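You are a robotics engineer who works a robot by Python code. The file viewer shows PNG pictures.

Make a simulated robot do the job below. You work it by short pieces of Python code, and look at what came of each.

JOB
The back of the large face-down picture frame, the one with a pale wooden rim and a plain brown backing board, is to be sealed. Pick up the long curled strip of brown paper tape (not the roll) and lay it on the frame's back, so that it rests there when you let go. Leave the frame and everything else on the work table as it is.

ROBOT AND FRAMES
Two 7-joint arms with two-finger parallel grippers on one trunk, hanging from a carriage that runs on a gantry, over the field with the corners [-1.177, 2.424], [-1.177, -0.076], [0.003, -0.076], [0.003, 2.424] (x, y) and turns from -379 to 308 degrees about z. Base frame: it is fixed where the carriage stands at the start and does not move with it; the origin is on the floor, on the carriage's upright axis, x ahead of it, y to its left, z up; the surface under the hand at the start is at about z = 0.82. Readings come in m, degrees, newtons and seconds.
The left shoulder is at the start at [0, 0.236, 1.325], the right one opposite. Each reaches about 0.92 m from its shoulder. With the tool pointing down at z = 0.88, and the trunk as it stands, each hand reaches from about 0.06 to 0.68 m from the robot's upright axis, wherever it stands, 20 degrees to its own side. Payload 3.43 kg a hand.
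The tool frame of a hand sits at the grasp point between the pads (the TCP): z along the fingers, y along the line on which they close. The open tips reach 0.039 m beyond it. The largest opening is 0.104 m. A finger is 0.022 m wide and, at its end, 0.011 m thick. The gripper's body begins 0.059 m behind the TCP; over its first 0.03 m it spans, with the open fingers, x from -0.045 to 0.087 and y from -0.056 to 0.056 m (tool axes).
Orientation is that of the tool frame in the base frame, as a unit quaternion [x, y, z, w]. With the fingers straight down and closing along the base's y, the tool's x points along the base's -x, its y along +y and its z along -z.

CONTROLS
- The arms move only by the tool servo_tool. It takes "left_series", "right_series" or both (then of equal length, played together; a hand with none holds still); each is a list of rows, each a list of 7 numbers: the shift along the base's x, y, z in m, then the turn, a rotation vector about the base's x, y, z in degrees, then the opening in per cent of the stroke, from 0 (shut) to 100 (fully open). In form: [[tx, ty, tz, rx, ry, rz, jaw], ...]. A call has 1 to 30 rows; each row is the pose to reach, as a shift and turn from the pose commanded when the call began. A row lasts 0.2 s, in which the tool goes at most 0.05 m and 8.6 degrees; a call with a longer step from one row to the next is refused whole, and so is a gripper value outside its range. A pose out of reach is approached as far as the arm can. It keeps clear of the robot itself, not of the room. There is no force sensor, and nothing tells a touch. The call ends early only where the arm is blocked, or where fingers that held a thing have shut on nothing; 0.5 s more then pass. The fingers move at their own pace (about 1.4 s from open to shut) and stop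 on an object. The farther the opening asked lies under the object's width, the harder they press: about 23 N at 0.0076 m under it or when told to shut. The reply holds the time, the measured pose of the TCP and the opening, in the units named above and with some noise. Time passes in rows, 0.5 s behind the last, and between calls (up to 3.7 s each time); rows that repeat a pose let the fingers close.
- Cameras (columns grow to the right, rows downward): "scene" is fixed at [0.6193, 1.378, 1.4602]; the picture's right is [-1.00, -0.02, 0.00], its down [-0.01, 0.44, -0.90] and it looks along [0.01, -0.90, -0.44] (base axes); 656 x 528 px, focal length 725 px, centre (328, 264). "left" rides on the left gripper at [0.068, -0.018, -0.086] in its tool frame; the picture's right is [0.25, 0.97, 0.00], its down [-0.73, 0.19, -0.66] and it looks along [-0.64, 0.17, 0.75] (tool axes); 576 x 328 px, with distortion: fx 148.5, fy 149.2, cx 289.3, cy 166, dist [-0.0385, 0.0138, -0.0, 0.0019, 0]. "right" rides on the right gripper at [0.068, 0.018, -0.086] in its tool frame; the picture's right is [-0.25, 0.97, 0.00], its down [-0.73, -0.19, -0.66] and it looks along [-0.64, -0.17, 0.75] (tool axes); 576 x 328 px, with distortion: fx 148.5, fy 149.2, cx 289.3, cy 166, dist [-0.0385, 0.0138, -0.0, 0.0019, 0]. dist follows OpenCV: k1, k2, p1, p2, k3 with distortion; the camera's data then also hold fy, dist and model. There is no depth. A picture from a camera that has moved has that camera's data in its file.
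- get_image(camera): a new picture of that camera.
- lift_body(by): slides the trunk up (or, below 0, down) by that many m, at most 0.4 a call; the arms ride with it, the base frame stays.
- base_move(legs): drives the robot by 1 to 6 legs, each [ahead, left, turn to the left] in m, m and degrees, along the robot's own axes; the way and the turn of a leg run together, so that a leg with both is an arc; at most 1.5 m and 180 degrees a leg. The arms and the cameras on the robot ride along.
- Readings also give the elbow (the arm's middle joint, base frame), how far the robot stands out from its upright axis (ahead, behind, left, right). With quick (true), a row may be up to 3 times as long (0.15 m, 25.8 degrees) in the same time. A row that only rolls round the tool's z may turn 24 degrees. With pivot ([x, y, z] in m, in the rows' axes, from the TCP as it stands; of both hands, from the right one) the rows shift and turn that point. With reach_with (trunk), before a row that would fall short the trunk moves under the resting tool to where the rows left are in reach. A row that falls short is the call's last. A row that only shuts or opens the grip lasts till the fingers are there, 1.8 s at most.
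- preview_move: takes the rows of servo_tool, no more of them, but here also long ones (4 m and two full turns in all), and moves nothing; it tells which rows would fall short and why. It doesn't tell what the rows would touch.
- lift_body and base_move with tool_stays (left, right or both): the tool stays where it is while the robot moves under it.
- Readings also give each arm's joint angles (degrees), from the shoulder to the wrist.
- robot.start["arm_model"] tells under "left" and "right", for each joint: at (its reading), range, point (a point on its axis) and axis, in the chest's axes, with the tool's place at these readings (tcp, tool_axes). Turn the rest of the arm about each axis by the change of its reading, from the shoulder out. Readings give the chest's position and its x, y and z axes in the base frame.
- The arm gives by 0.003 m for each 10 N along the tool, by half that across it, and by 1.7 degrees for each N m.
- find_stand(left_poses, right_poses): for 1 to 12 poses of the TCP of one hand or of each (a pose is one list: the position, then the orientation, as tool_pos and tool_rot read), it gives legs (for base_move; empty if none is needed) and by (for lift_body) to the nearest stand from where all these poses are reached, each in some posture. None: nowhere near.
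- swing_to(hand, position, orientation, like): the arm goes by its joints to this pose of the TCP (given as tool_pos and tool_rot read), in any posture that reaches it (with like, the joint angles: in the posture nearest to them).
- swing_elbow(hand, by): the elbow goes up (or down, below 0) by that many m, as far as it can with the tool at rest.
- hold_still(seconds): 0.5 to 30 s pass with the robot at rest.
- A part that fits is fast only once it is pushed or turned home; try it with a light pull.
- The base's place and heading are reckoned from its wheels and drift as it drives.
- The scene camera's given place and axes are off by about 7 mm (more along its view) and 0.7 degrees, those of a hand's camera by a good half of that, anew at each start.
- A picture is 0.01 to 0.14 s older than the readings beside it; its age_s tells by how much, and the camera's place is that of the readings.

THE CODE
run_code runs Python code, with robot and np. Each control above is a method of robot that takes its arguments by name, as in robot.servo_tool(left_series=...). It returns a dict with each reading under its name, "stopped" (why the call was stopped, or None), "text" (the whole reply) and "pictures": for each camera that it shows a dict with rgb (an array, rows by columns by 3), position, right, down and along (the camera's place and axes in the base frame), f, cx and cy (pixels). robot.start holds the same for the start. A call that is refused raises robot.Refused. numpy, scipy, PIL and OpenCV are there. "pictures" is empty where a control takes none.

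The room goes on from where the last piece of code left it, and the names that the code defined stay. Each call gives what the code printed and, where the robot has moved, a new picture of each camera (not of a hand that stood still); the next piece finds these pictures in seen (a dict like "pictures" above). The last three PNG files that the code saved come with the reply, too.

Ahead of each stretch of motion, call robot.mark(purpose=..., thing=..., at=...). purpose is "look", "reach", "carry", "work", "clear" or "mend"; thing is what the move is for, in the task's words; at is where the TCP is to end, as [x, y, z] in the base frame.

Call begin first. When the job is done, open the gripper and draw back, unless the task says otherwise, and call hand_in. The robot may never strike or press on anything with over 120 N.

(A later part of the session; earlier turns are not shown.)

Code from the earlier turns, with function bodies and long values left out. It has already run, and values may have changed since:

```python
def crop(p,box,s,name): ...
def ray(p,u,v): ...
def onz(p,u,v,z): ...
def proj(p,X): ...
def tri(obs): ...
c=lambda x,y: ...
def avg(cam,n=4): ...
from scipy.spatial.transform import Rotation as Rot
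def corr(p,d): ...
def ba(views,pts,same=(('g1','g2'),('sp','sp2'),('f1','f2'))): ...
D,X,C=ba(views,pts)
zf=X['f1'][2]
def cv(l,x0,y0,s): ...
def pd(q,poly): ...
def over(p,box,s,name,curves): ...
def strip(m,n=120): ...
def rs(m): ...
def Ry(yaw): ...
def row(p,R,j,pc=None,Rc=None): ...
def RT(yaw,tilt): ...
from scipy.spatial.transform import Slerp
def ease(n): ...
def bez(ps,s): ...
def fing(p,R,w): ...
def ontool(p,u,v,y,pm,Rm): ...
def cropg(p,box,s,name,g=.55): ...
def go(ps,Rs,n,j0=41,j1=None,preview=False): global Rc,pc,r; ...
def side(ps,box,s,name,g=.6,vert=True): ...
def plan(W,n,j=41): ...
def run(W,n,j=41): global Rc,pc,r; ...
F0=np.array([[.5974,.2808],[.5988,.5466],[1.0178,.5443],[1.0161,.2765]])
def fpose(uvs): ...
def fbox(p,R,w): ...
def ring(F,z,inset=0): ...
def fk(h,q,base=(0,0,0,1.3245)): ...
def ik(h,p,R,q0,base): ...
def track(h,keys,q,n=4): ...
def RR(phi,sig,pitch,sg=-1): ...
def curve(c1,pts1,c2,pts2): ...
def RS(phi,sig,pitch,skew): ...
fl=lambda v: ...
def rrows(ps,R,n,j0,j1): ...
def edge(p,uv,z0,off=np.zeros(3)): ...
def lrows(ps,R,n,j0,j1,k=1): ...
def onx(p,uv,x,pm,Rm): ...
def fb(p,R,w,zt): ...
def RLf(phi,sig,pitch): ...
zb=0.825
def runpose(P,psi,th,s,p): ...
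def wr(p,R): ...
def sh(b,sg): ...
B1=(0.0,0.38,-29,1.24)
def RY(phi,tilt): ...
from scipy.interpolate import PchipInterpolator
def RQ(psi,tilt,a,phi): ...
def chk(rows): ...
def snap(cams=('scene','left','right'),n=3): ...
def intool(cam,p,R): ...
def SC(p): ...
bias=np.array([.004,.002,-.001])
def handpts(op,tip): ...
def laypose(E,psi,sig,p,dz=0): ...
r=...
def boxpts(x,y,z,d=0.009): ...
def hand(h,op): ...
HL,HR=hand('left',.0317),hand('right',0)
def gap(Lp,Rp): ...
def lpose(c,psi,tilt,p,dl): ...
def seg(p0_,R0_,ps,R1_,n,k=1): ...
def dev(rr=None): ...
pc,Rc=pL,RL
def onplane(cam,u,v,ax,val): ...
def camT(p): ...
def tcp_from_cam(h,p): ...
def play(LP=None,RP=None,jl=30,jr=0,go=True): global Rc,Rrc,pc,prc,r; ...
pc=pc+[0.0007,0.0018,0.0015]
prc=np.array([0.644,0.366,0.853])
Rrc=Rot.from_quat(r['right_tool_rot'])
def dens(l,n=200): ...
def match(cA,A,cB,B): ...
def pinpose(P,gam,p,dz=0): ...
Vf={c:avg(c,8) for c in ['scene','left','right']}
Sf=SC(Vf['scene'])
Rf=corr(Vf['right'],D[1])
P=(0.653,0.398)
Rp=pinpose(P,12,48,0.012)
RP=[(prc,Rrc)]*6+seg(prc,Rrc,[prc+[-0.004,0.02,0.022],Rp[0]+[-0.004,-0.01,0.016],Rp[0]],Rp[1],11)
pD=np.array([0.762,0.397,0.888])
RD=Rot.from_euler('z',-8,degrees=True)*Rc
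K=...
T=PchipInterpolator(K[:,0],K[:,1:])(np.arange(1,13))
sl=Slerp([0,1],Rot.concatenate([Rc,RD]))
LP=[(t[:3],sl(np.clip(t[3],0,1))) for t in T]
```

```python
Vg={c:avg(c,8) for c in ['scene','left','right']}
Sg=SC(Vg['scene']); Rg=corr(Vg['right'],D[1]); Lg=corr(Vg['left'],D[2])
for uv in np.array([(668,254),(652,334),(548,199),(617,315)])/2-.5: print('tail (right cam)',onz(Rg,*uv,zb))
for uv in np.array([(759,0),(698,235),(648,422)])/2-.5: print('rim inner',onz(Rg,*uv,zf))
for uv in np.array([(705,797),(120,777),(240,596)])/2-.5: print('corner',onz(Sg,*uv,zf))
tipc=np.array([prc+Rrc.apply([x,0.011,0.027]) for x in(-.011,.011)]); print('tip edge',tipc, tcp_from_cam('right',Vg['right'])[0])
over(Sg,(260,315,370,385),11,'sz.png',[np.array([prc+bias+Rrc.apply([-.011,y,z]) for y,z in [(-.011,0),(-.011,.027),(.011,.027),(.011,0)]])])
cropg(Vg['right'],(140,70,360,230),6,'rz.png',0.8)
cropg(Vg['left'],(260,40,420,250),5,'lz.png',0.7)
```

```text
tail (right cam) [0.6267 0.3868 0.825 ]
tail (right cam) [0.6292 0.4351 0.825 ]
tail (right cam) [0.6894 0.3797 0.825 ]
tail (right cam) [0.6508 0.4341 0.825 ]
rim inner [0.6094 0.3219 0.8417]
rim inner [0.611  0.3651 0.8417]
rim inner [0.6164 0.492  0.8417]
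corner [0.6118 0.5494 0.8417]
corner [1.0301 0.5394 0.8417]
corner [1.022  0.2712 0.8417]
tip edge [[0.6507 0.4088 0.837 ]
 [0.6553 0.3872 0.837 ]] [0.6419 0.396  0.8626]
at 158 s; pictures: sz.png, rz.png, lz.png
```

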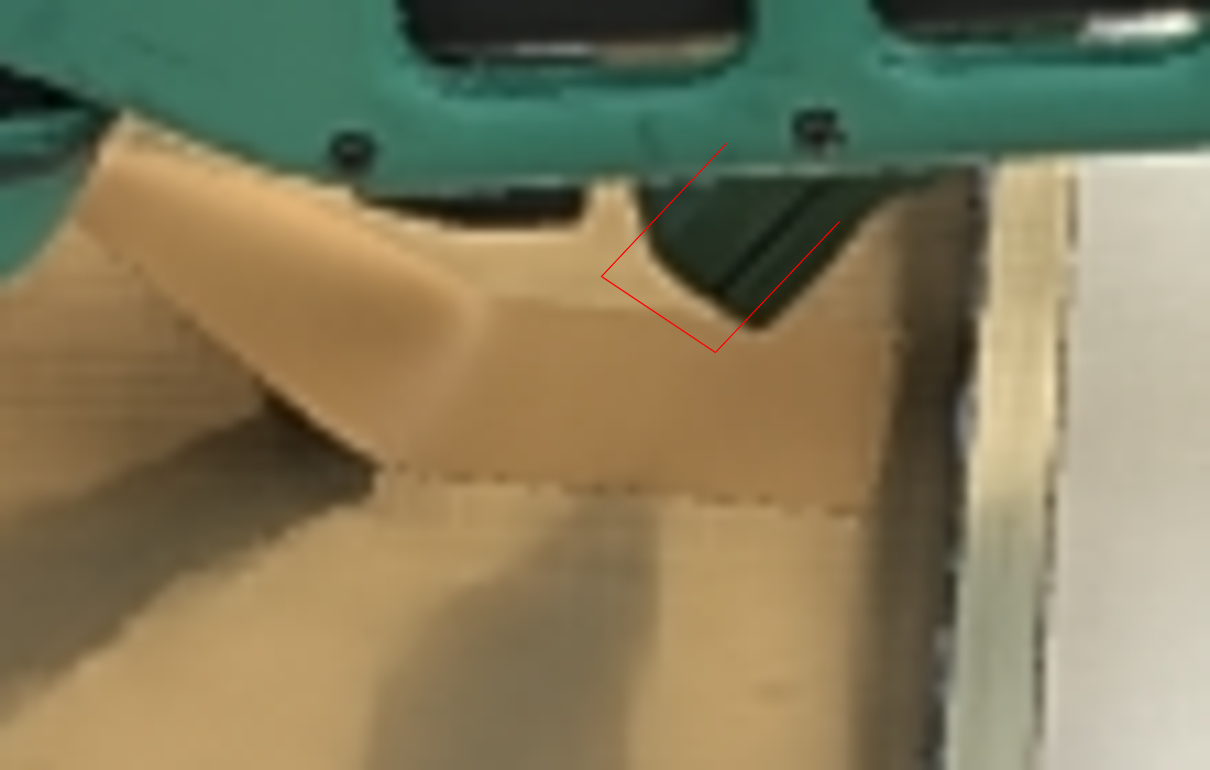

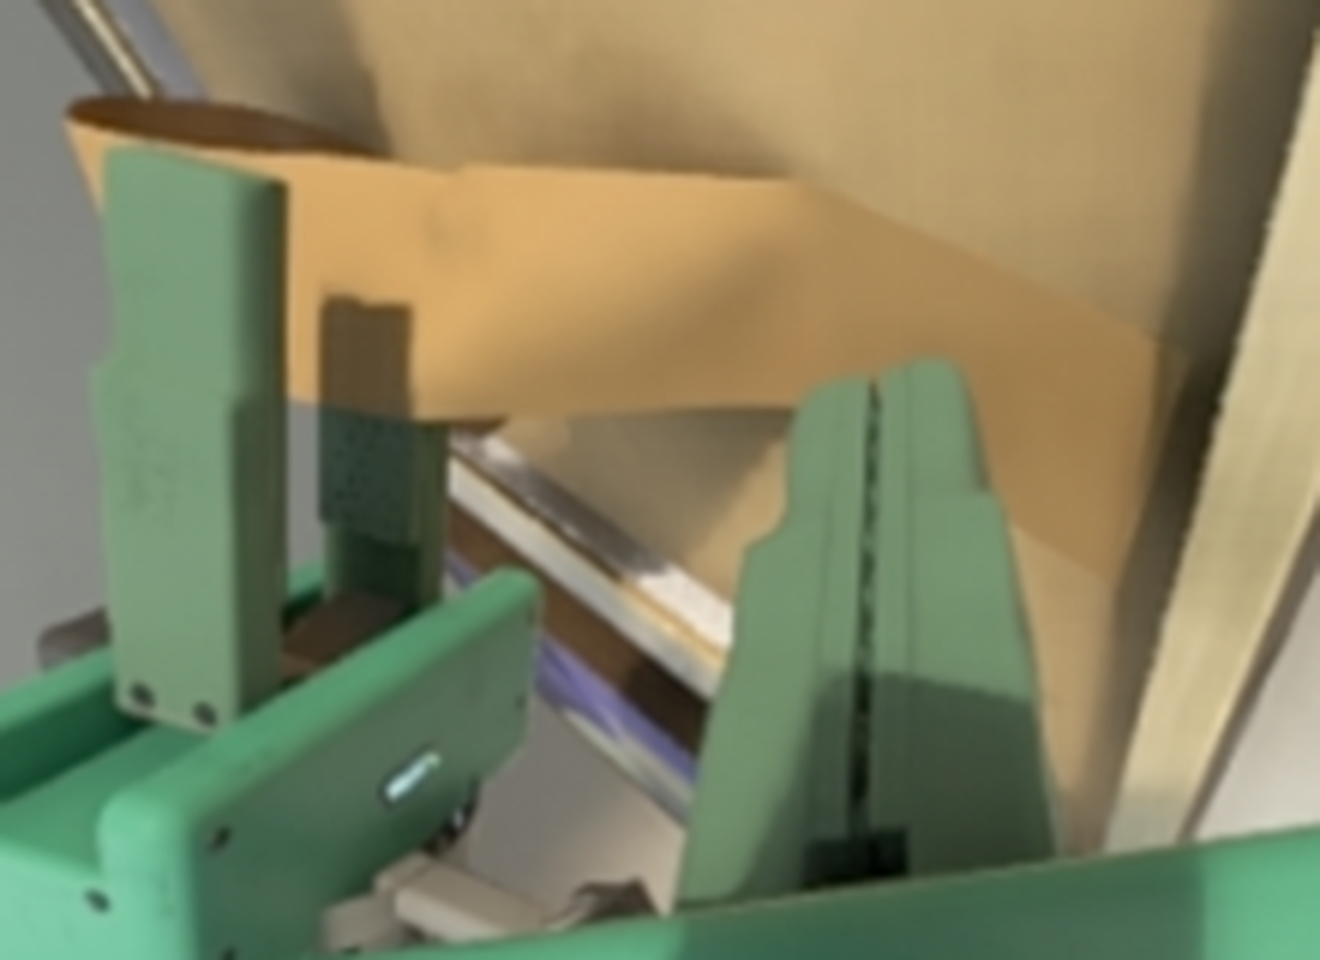

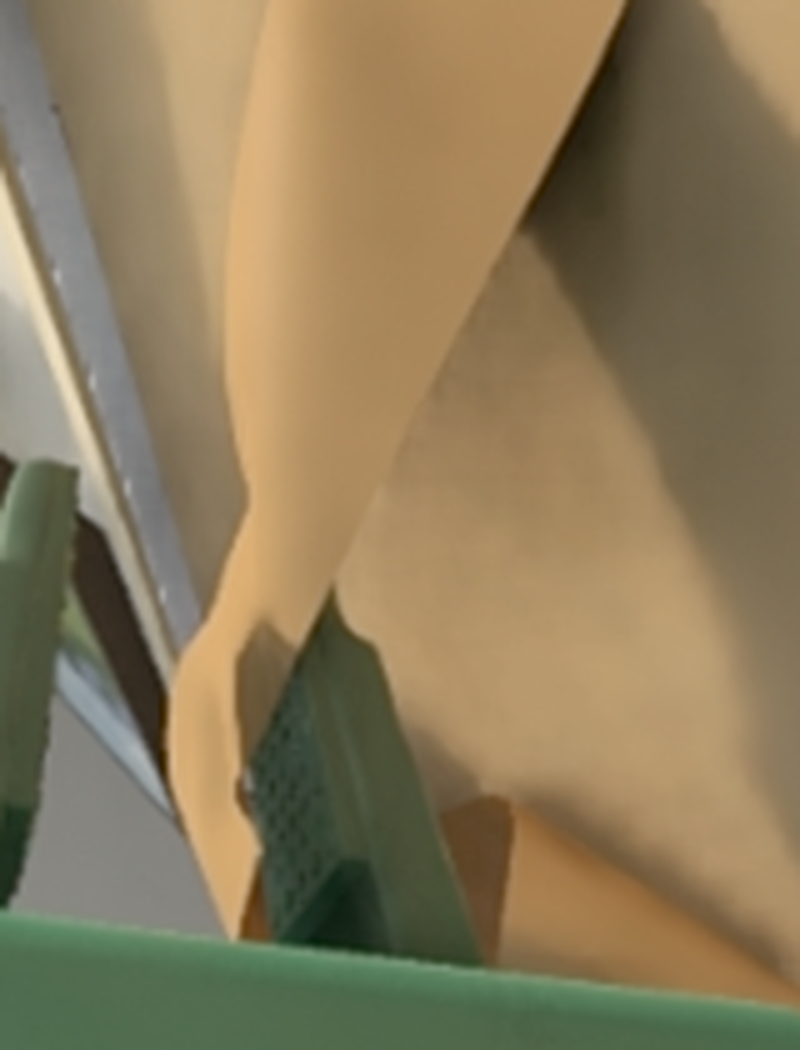

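```python
eT=np.array([-0.011,0.016,0.0165])
def epose(e,psi,tilt,p,dl):
    R=RR(180+psi,tilt,p,1)*Rot.from_euler('z',dl,degrees=True); return np.array(e)-R.apply(eT),R
prc=prc+[-0.001,0.0005,-0.0007]; pc=pc+[-0.001,-0.0005,-0.001]
e0=pc+Rc.apply(eT); A0=np.array([0.697,0.403,zb]); print('edge now',e0,np.linalg.norm(e0-A0),Rc.inv().apply(A0-e0))
keysL=[((0.772,0.392,0.879),0,25,42,45),((0.825,0.393,0.89),0,25,48,45),((0.875,0.394,0.945),0,35,60,45),((0.915,0.395,1.01),0,45,66,45),((0.955,0.395,1.085),0,52,70,45)]
Rk=RR(-90+8,0,56,1); pk=np.array([0.612,0.408,0.858])
q=np.array(r['left_joint angles']); prev=(pc,Rc)
for k in keysL:
    x=epose(*k); W=x[1].apply(HL)+x[0]; d=x[1].inv().apply(A0-k[0])
    print('len',np.linalg.norm(d).round(3),'peel',np.degrees(np.arctan2(-d[1],d[0])).round(),'skew',np.degrees(np.arcsin(d[2]/np.linalg.norm(d))).round(),'low',W[W[:,2].argmin()],'low body',W[HL[:,2]<-.058][:,2].min().round(3),'reach',np.linalg.norm(wr(*x)-sh(B1,1)).round(3),'gap',gap(x,(pk,Rk)).round(3))
    q=track('left',[(*prev,B1),(*x,B1)],q); prev=x
W=Rk.apply(HR)+pk; print('right reach',np.linalg.norm(wr(pk,Rk)-sh(B1,-1)),W[W[:,2].argmin()],W[HR[:,2]<-.058][:,2].min())
```

```text
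edge now [0.7794 0.3882 0.8715] 0.09576273099508142 [ 0.0953 -0.0011  0.0089]
len 0.093 peel 32.0 skew 2.0 low [0.779  0.3999 0.8504] low body 0.859 reach 0.617 gap 0.05
left [ 27.  17.  33.  46.  76. -90. -31.] err 0.0 elbow [0.31 0.58 1.01] wrist [0.69 0.56 1.01]
len 0.144 peel 41.0 skew -1.0 low [0.8316 0.4039 0.8623] low body 0.88 reach 0.653 gap 0.095
left [ 25.  32.  27.  36.  68. -86. -32.] err 0.0 elbow [0.36 0.57 1.05] wrist [0.73 0.54 1.04]
len 0.215 peel 43.0 skew -2.0 low [0.8364 0.3727 0.9141] low body 0.934 reach 0.65 gap 0.128
left [ 22.  36.  27.  37.  50. -77. -30.] err 0.0 elbow [0.37 0.55 1.07] wrist [0.74 0.51 1.1 ]
len 0.286 peel 45.0 skew -5.0 low [0.8839 0.3741 0.9713] low body 0.983 reach 0.651 gap 0.167
left [ 20.  41.  26.  37.  40. -69. -31.] err 0.0 elbow [0.38 0.54 1.09] wrist [0.75 0.49 1.15]
len 0.366 peel 46.0 skew -7.0 low [0.93   0.3746 1.0419] low body 1.046 reach 0.668 gap 0.226
left [ 19.  53.  21.  32.  32. -63. -31.] err 0.0 elbow [0.4  0.54 1.13] wrist [0.77 0.47 1.2 ]
right reach 0.6769841381604176 [0.6102 0.4199 0.8314] 0.8755984141863856
at 158 s; pictures: none, as the robot has not moved
```

```python
sr=Slerp([0,1],Rot.concatenate([Rrc,Rk]))
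K=np.array([[0,*prc,0],[1,*(prc+[-0.002,0.001,0]),.08],[5,0.625,0.408,0.858,1],[11,0.613,0.408,0.858,1],[12,*pk,1]])
T=PchipInterpolator(K[:,0],K[:,1:])(np.arange(1,13)); RP=[(t[:3],sr(np.clip(t[3],0,1))) for t in T]
x1=epose((0.768,0.392,0.878),0,25,42,42); x2=epose(*keysL[1])
def eseg(xa,xb,n,mid=None):
    ea=xa[0]+xa[1].apply(eT); eb=xb[0]+xb[1].apply(eT)
    return [(e-R.apply(eT),R) for e,R in seg(ea,xa[1],(mid or [])+[eb],xb[1],n)]
LP=eseg((pc,Rc),x1,9)+eseg(x1,x2,13)
robot.mark(purpose='clear',thing='strip of brown paper tape (peel the finger off it, right hand steadies the frame)',at=fl(x2[0]))
play(LP,RP); V=snap()
```

```text
max step 0.0067 5.8
max step 0.0059 2.77
min gap 0.041
every row is in reach
stopped: None
t: 162.8
left_tool_pos: [0.8009, 0.4016, 0.8959]
left_tool_rot: [0.421, 0.813, -0.244, 0.32]
left_grip_width: 0.0313
left_joint angles: [24.7, 32.2, 27.2, 34.2, 67.3, -84.9, -32.2]
left_elbow: [0.3544, 0.5671, 1.0528]
right_tool_pos: [0.6129, 0.4082, 0.8595]
right_tool_rot: [0.722, -0.627, 0.193, -0.22]
right_grip_width: 0.0001
right_joint angles: [-48.5, 46.5, 5.7, 40.1, 11.3, -69.3, -57.1]
right_elbow: [0.1389, 0.2609, 1.0605]
robot x, y, heading: [0.0002, 0.3814, -28.8]
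chest position: [-0.0012, 0.3789, 1.2397]
left meas-cmd mm [-0.6  0.2  0.7] deg [ 0.24 -0.03  0.03]
right meas-cmd mm [0.9 0.2 1.5] deg [-0.15 -0.06  0.01]
at 163 s; pictures: scene, right, left, s.png, l.png, r.png
```

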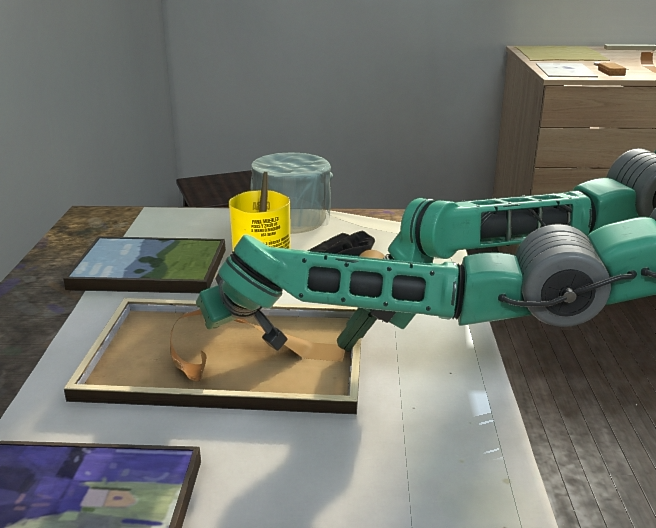

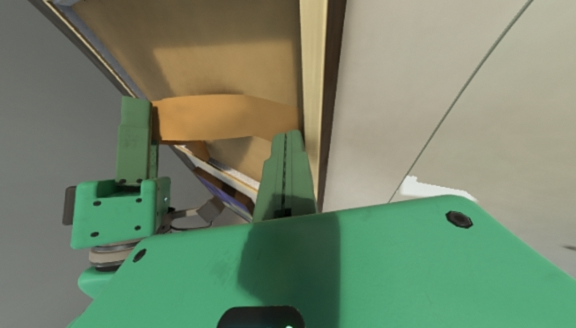

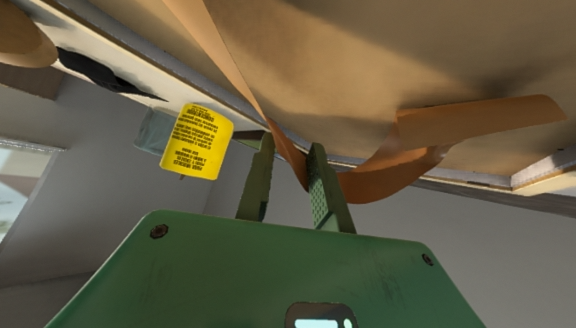

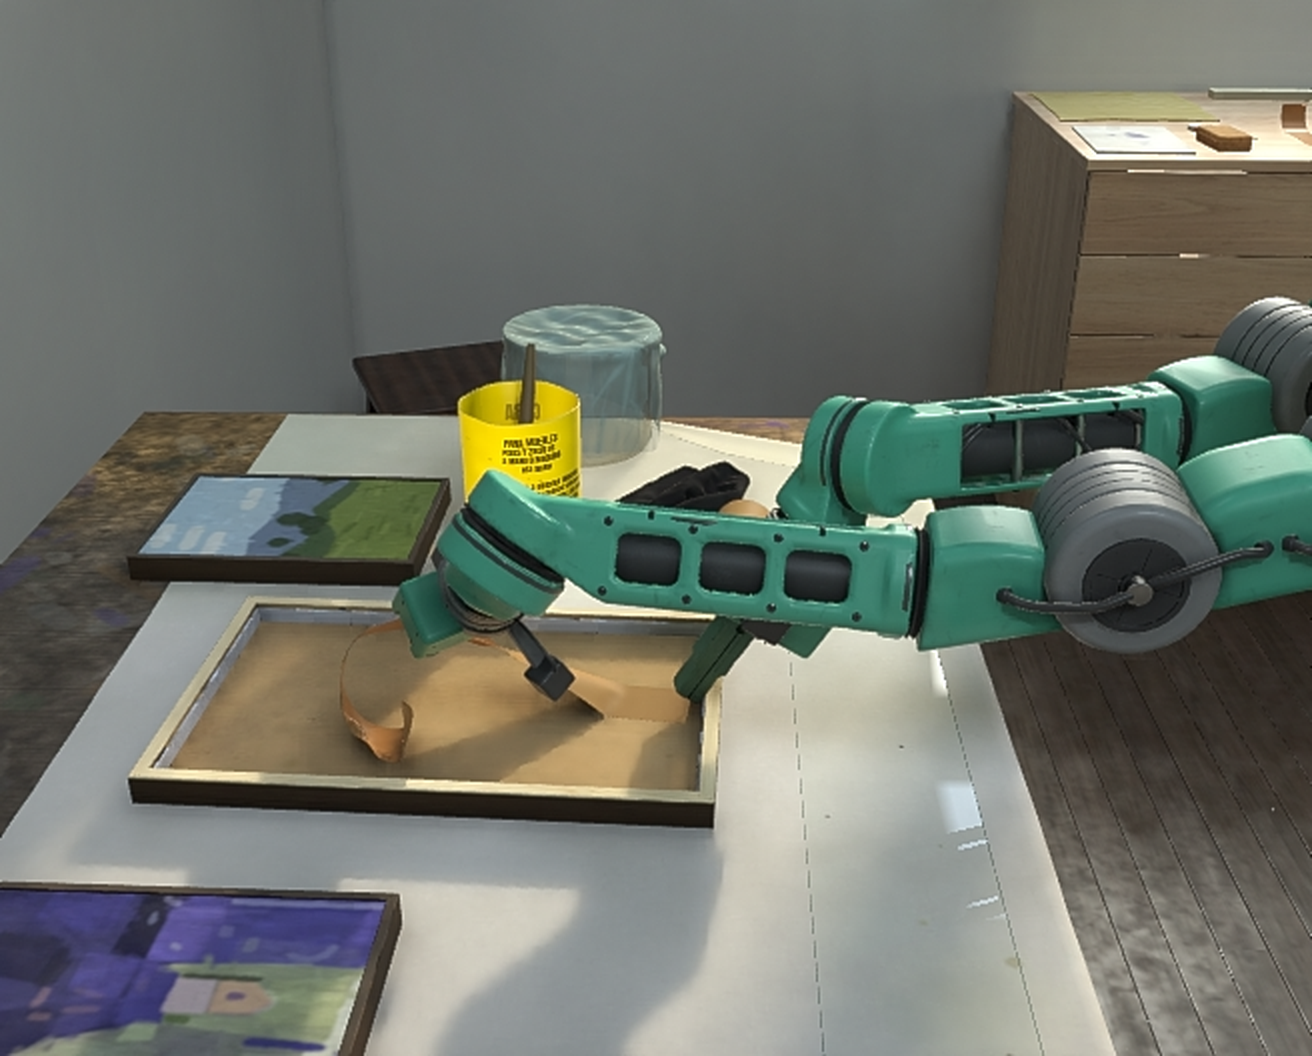

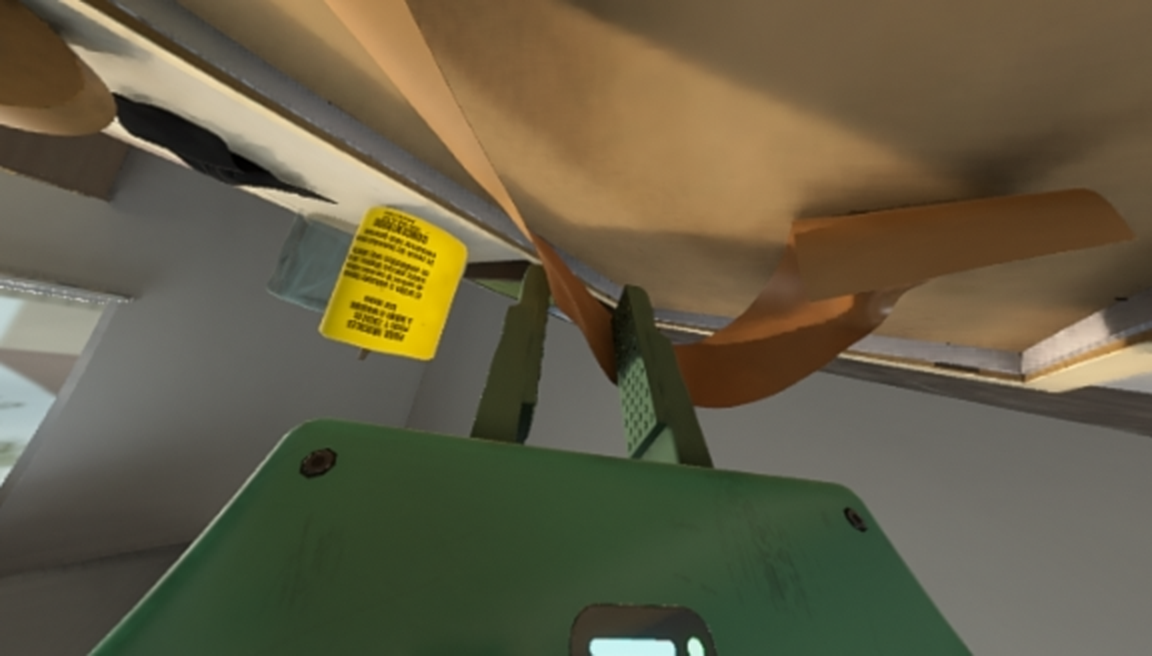

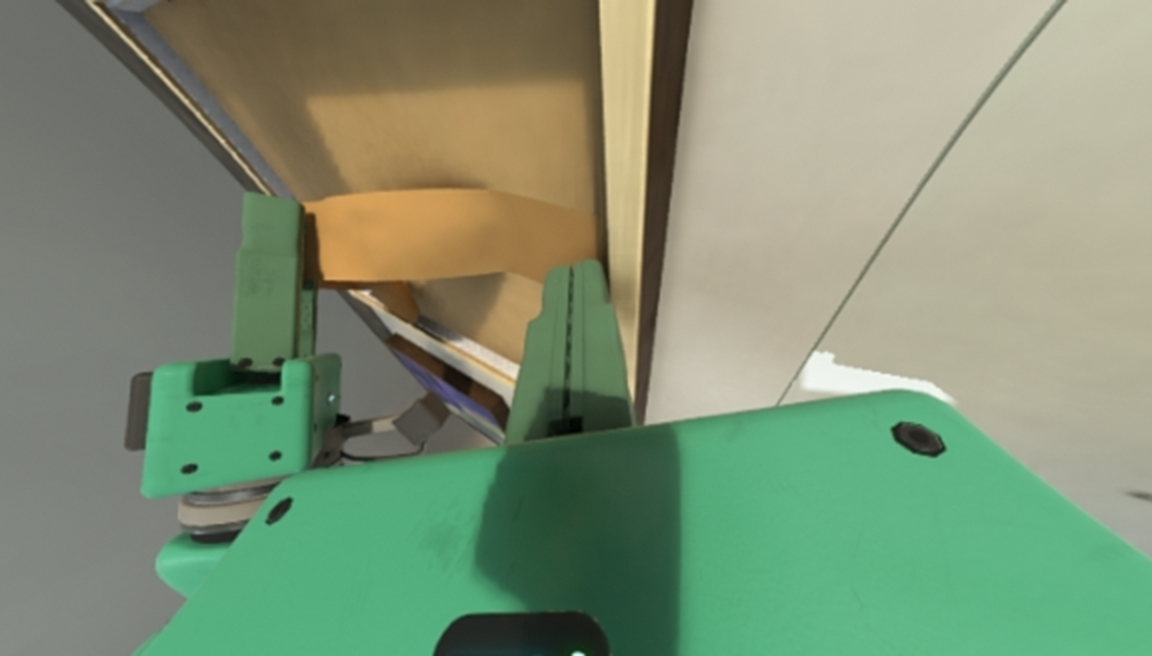

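```python
Vh={c:avg(c,8) for c in ['scene','left','right']}
Sh=SC(Vh['scene']); Rh_=corr(Vh['right'],D[1]); Lh=corr(Vh['left'],D[2])
cropg(Sh,(155,290,375,400),6,'sz.png',0.8)
cropg(Vh['left'],(220,70,400,230),7,'lz.png',0.6)
cropg(Vh['right'],(105,75,315,185),6,'rz.png',0.8)
for uv in np.array([(715,795),(128,777),(247,597)])/2-.5: print('corner',onz(Sh,*uv,zf))
for uv in np.array([(604,717),(622,686),(686,722)])/2-.5: print('tail',onz(Sh,*uv,zb))
for uv in np.array([(490,191),(505,272),(597,216)])/2-.5: print('tail r',onz(Rh_,*uv,zb))
```

```text
corner [0.6048 0.5468 0.8417]
corner [1.0244 0.5392 0.8417]
corner [1.0154 0.2728 0.8417]
tail [0.691  0.4263 0.825 ]
tail [0.6794 0.3809 0.825 ]
tail [0.6267 0.4312 0.825 ]
tail r [0.6793 0.3807 0.825 ]
tail r [0.6909 0.4295 0.825 ]
tail r [0.6208 0.3857 0.825 ]
at 163 s; pictures: sz.png, lz.png, rz.png
```

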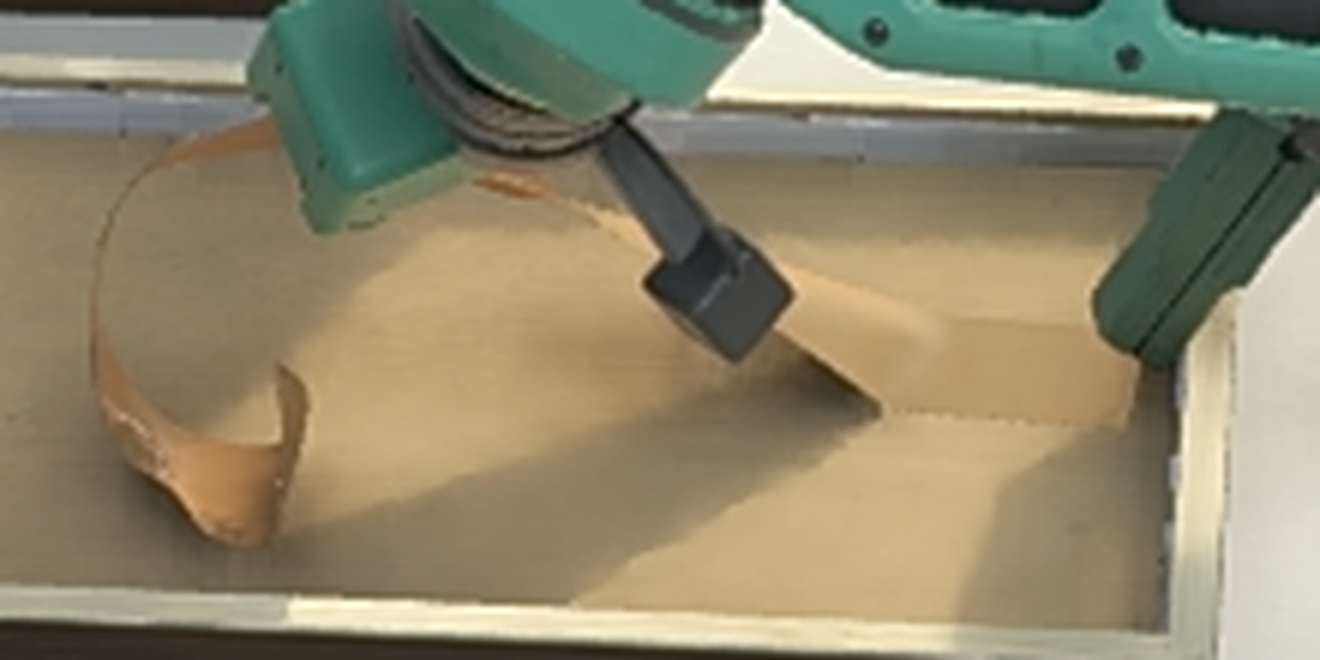

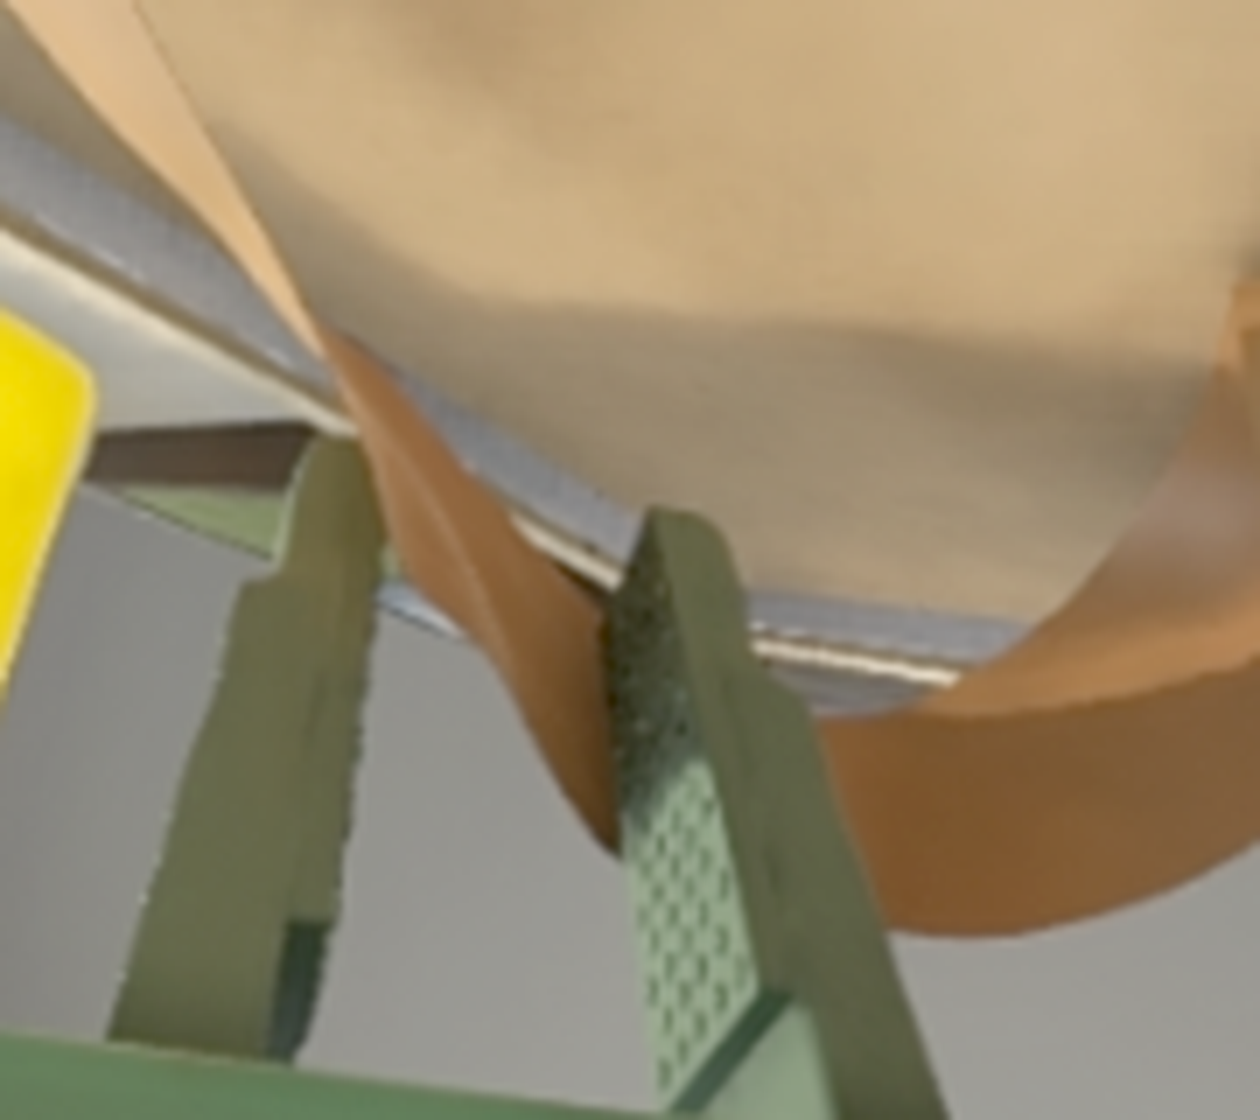

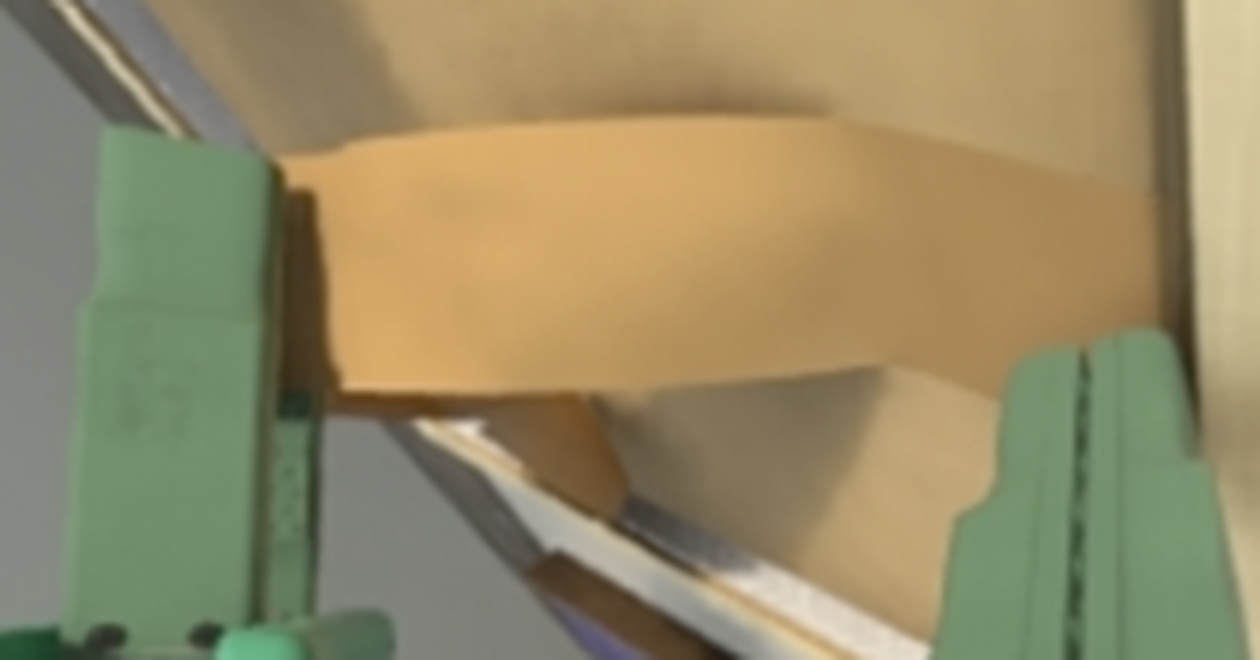

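```python
A0=np.array([0.683,0.403,zb])
KL=np.array([[0,0.825,0.393,0.89,0,25,48,45],[1,0.885,0.394,0.912,0,36,57,45],[2,0.925,0.395,0.962,0,47,66,45],[3,0.968,0.397,1.06,0,62,72,45]])
fL=PchipInterpolator(KL[:,0],KL[:,1:])
def Lat(u): k=fL(u); return epose(k[:3],*k[3:])
for u in np.arange(0,3.01,.5):
    x=Lat(u); e=fL(u)[:3]; W=x[1].apply(HL)+x[0]; d=x[1].inv().apply(A0-e)
    print(u,'len',np.linalg.norm(d).round(3),'th',np.degrees(np.arctan2(e[2]-zb,e[0]-A0[0])).round(),'peel',np.degrees(np.arctan2(-d[1],d[0])).round(),'skew',np.degrees(np.arcsin(d[2]/np.linalg.norm(d))).round(),'low',W[:,2].min().round(3),'reach',np.linalg.norm(wr(*x)-sh(B1,1)).round(3),'gap',gap(x,(prc,Rrc)).round(3))
LP=[Lat(1.8*s) for s in ease(13)]
robot.mark(purpose='clear',thing='strip of brown paper tape (run the finger off it, right hand steadies the frame)',at=fl(LP[-1][0]))
play(LP,None); V=snap()
```

```text
0.0 len 0.156 th 25.0 peel 43.0 skew -3.0 low 0.862 reach 0.653 gap 0.095
0.5 len 0.19 th 23.0 peel 47.0 skew -8.0 low 0.872 reach 0.663 gap 0.116
1.0 len 0.22 th 23.0 peel 50.0 skew -12.0 low 0.881 reach 0.669 gap 0.134
1.5 len 0.248 th 26.0 peel 51.0 skew -15.0 low 0.897 reach 0.668 gap 0.148
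2.0 len 0.278 th 30.0 peel 51.0 skew -17.0 low 0.922 reach 0.666 gap 0.158
2.5 len 0.318 th 34.0 peel 51.0 skew -19.0 low 0.96 reach 0.666 gap 0.166
3.0 len 0.369 th 40.0 peel 51.0 skew -22.0 low 1.001 reach 0.667 gap 0.184
max step 0.0121 2.95
min gap 0.097
every row is in reach
stopped: None
t: 165.9
left_tool_pos: [0.8913, 0.3984, 0.9461]
left_tool_rot: [0.42, 0.803, -0.047, 0.421]
left_grip_width: 0.0313
left_joint angles: [20.1, 42.8, 20.5, 32.8, 41.0, -60.4, -38.1]
left_elbow: [0.3806, 0.547, 1.0828]
right_tool_pos: [0.6129, 0.408, 0.8592]
right_tool_rot: [0.722, -0.627, 0.193, -0.22]
right_grip_width: 0.0001
right_joint angles: [-48.5, 46.5, 5.7, 40.1, 11.3, -69.2, -57.1]
right_elbow: [0.1389, 0.2609, 1.0605]
robot x, y, heading: [0.0002, 0.3814, -28.8]
chest position: [-0.0012, 0.3789, 1.2397]
left meas-cmd mm [-0.7 -0.3 -1.5] deg [-0.12 -0.02  0.37]
right meas-cmd mm [0.9 0.  1.2] deg [-0.15 -0.06  0.01]
at 166 s; pictures: scene, left, s.png, l.png, r.png
```

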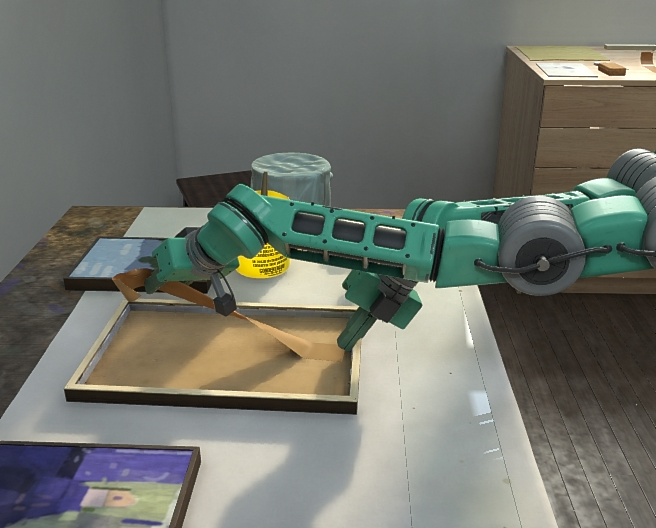

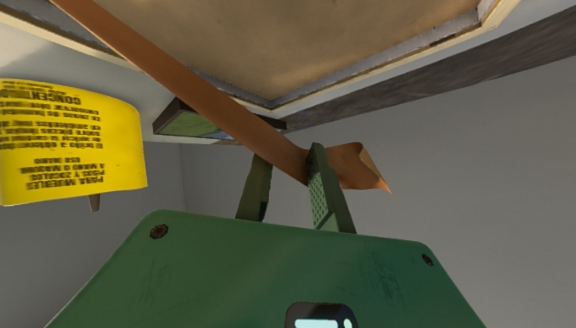

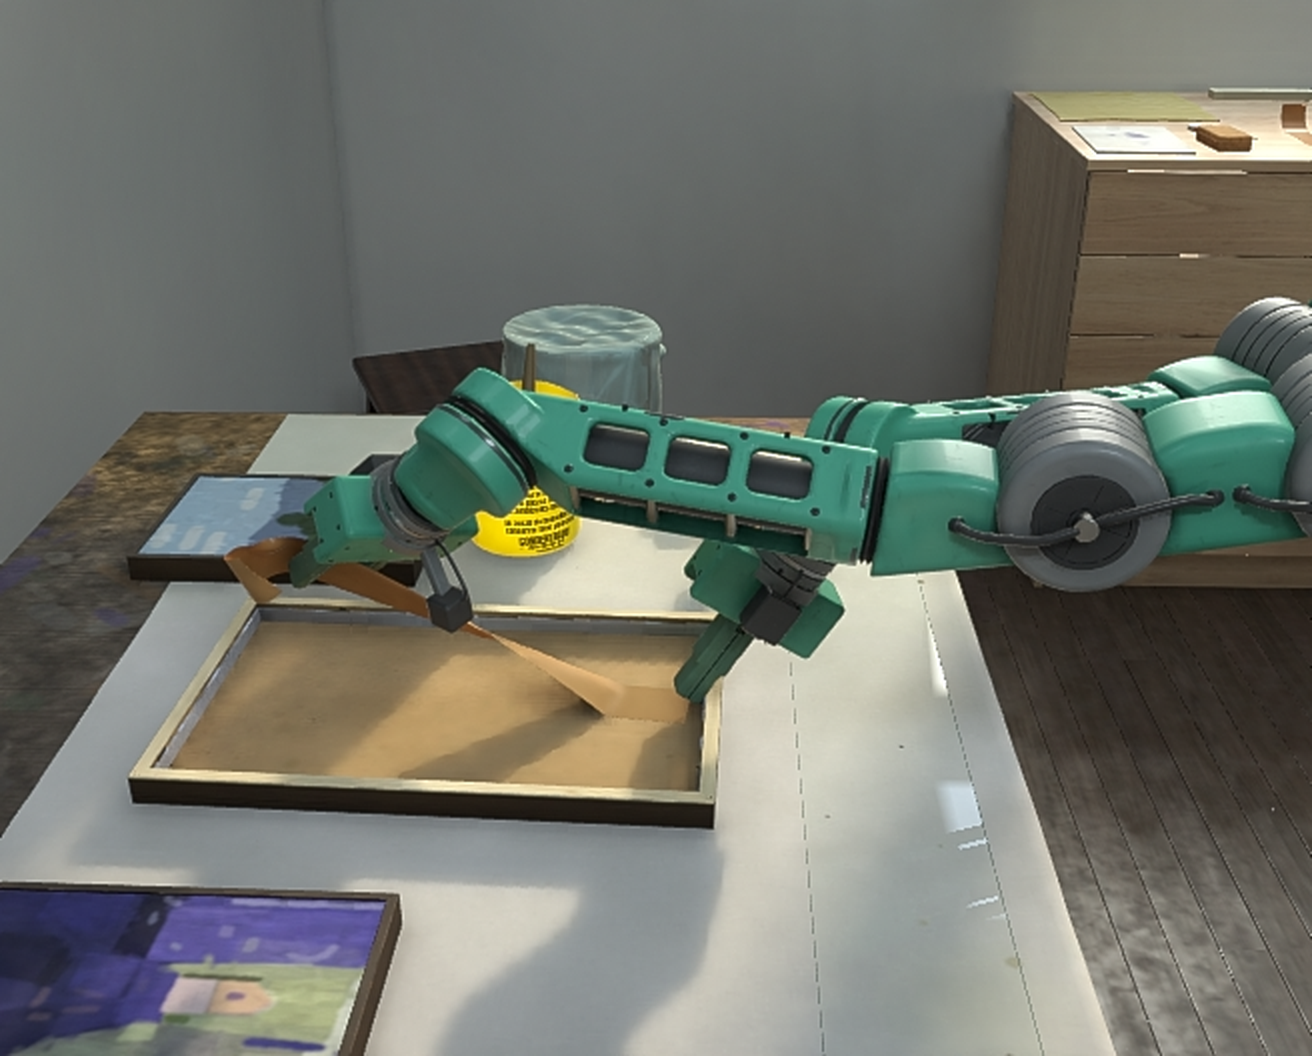

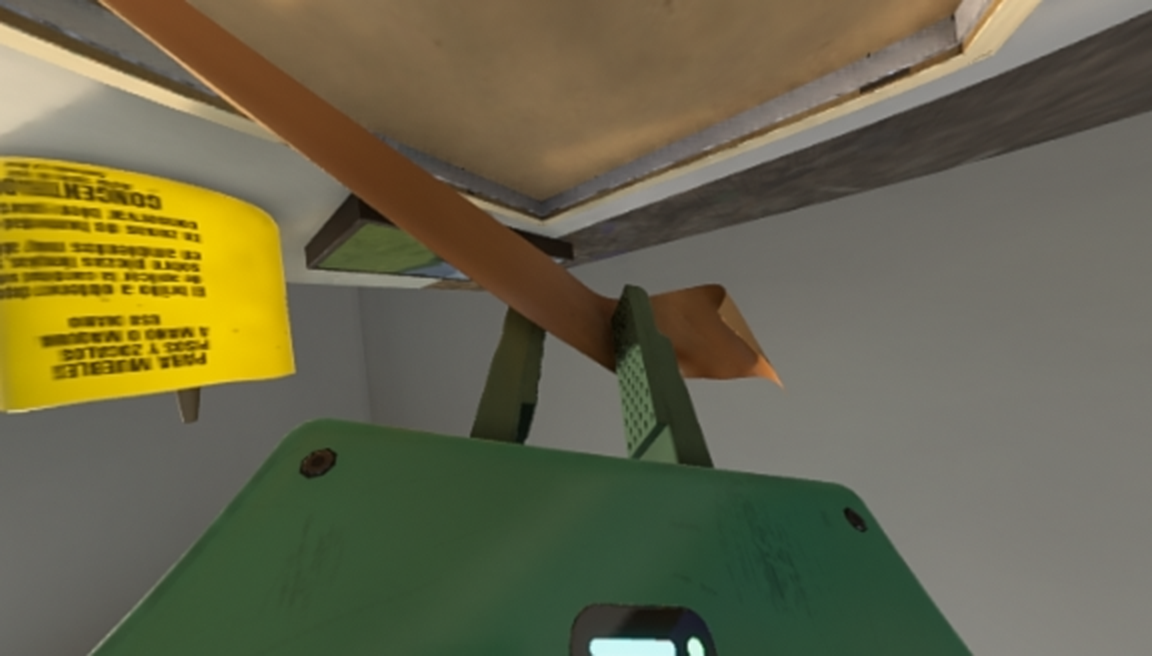

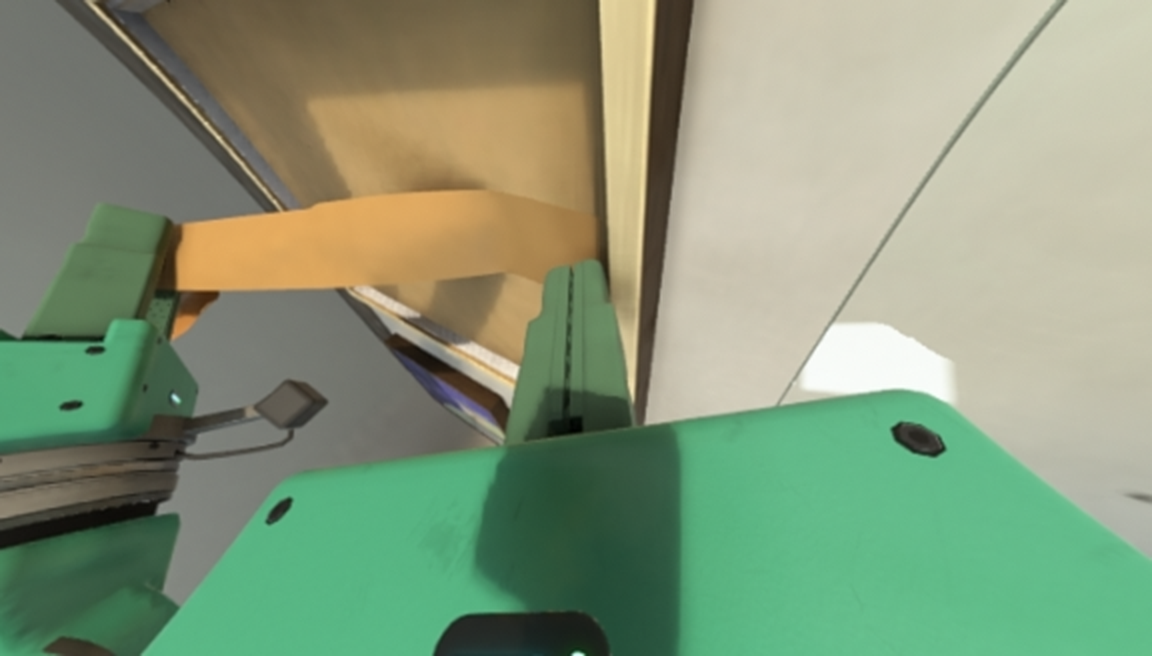

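```python
k0=fL(1.8); k1=np.array([0.988,0.380,1.066,0,62,64,42]); km=(k0+k1)/2+[0.012,0,-0.012,0,0,0,0]
LP=[epose(k[:3],*k[3:]) for k in [bez([k0,km,k1],s) for s in ease(14)]]
print([np.linalg.norm(wr(*x)-sh(B1,1)).round(3) for x in LP[::3]+LP[-1:]],np.linalg.norm(k1[:3]-A0))
robot.mark(purpose='clear',thing='strip of brown paper tape (run the finger off its end)',at=fl(LP[-1][0]))
play(LP,None); V=snap()
```

```text
[np.float64(0.668), np.float64(0.675), np.float64(0.685), np.float64(0.691), np.float64(0.694), np.float64(0.695)] 0.38940338981575395
max step 0.0142 1.74
min gap 0.157
every row is in reach
stopped: None
t: 169.5
left_tool_pos: [0.9661, 0.3836, 1.0585]
left_tool_rot: [0.407, 0.738, 0.0, 0.538]
left_grip_width: 0.0317
left_joint angles: [19.5, 65.8, 5.4, 23.2, 42.7, -40.7, -54.3]
left_elbow: [0.4225, 0.5395, 1.1546]
right_tool_pos: [0.6134, 0.4078, 0.8579]
right_tool_rot: [0.722, -0.627, 0.192, -0.22]
right_grip_width: 0.0001
right_joint angles: [-48.4, 46.6, 5.6, 39.9, 11.5, -69.4, -57.1]
right_elbow: [0.1378, 0.2627, 1.0573]
robot x, y, heading: [0.0001, 0.3814, -28.8]
chest position: [-0.001, 0.3789, 1.2397]
left meas-cmd mm [1.8 0.4 1.3] deg [-0.03 -0.05  0.04]
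right meas-cmd mm [ 1.4 -0.2 -0.1] deg [-0.08  0.03  0.03]
at 170 s; pictures: scene, left, s.png, l.png, r.png
```

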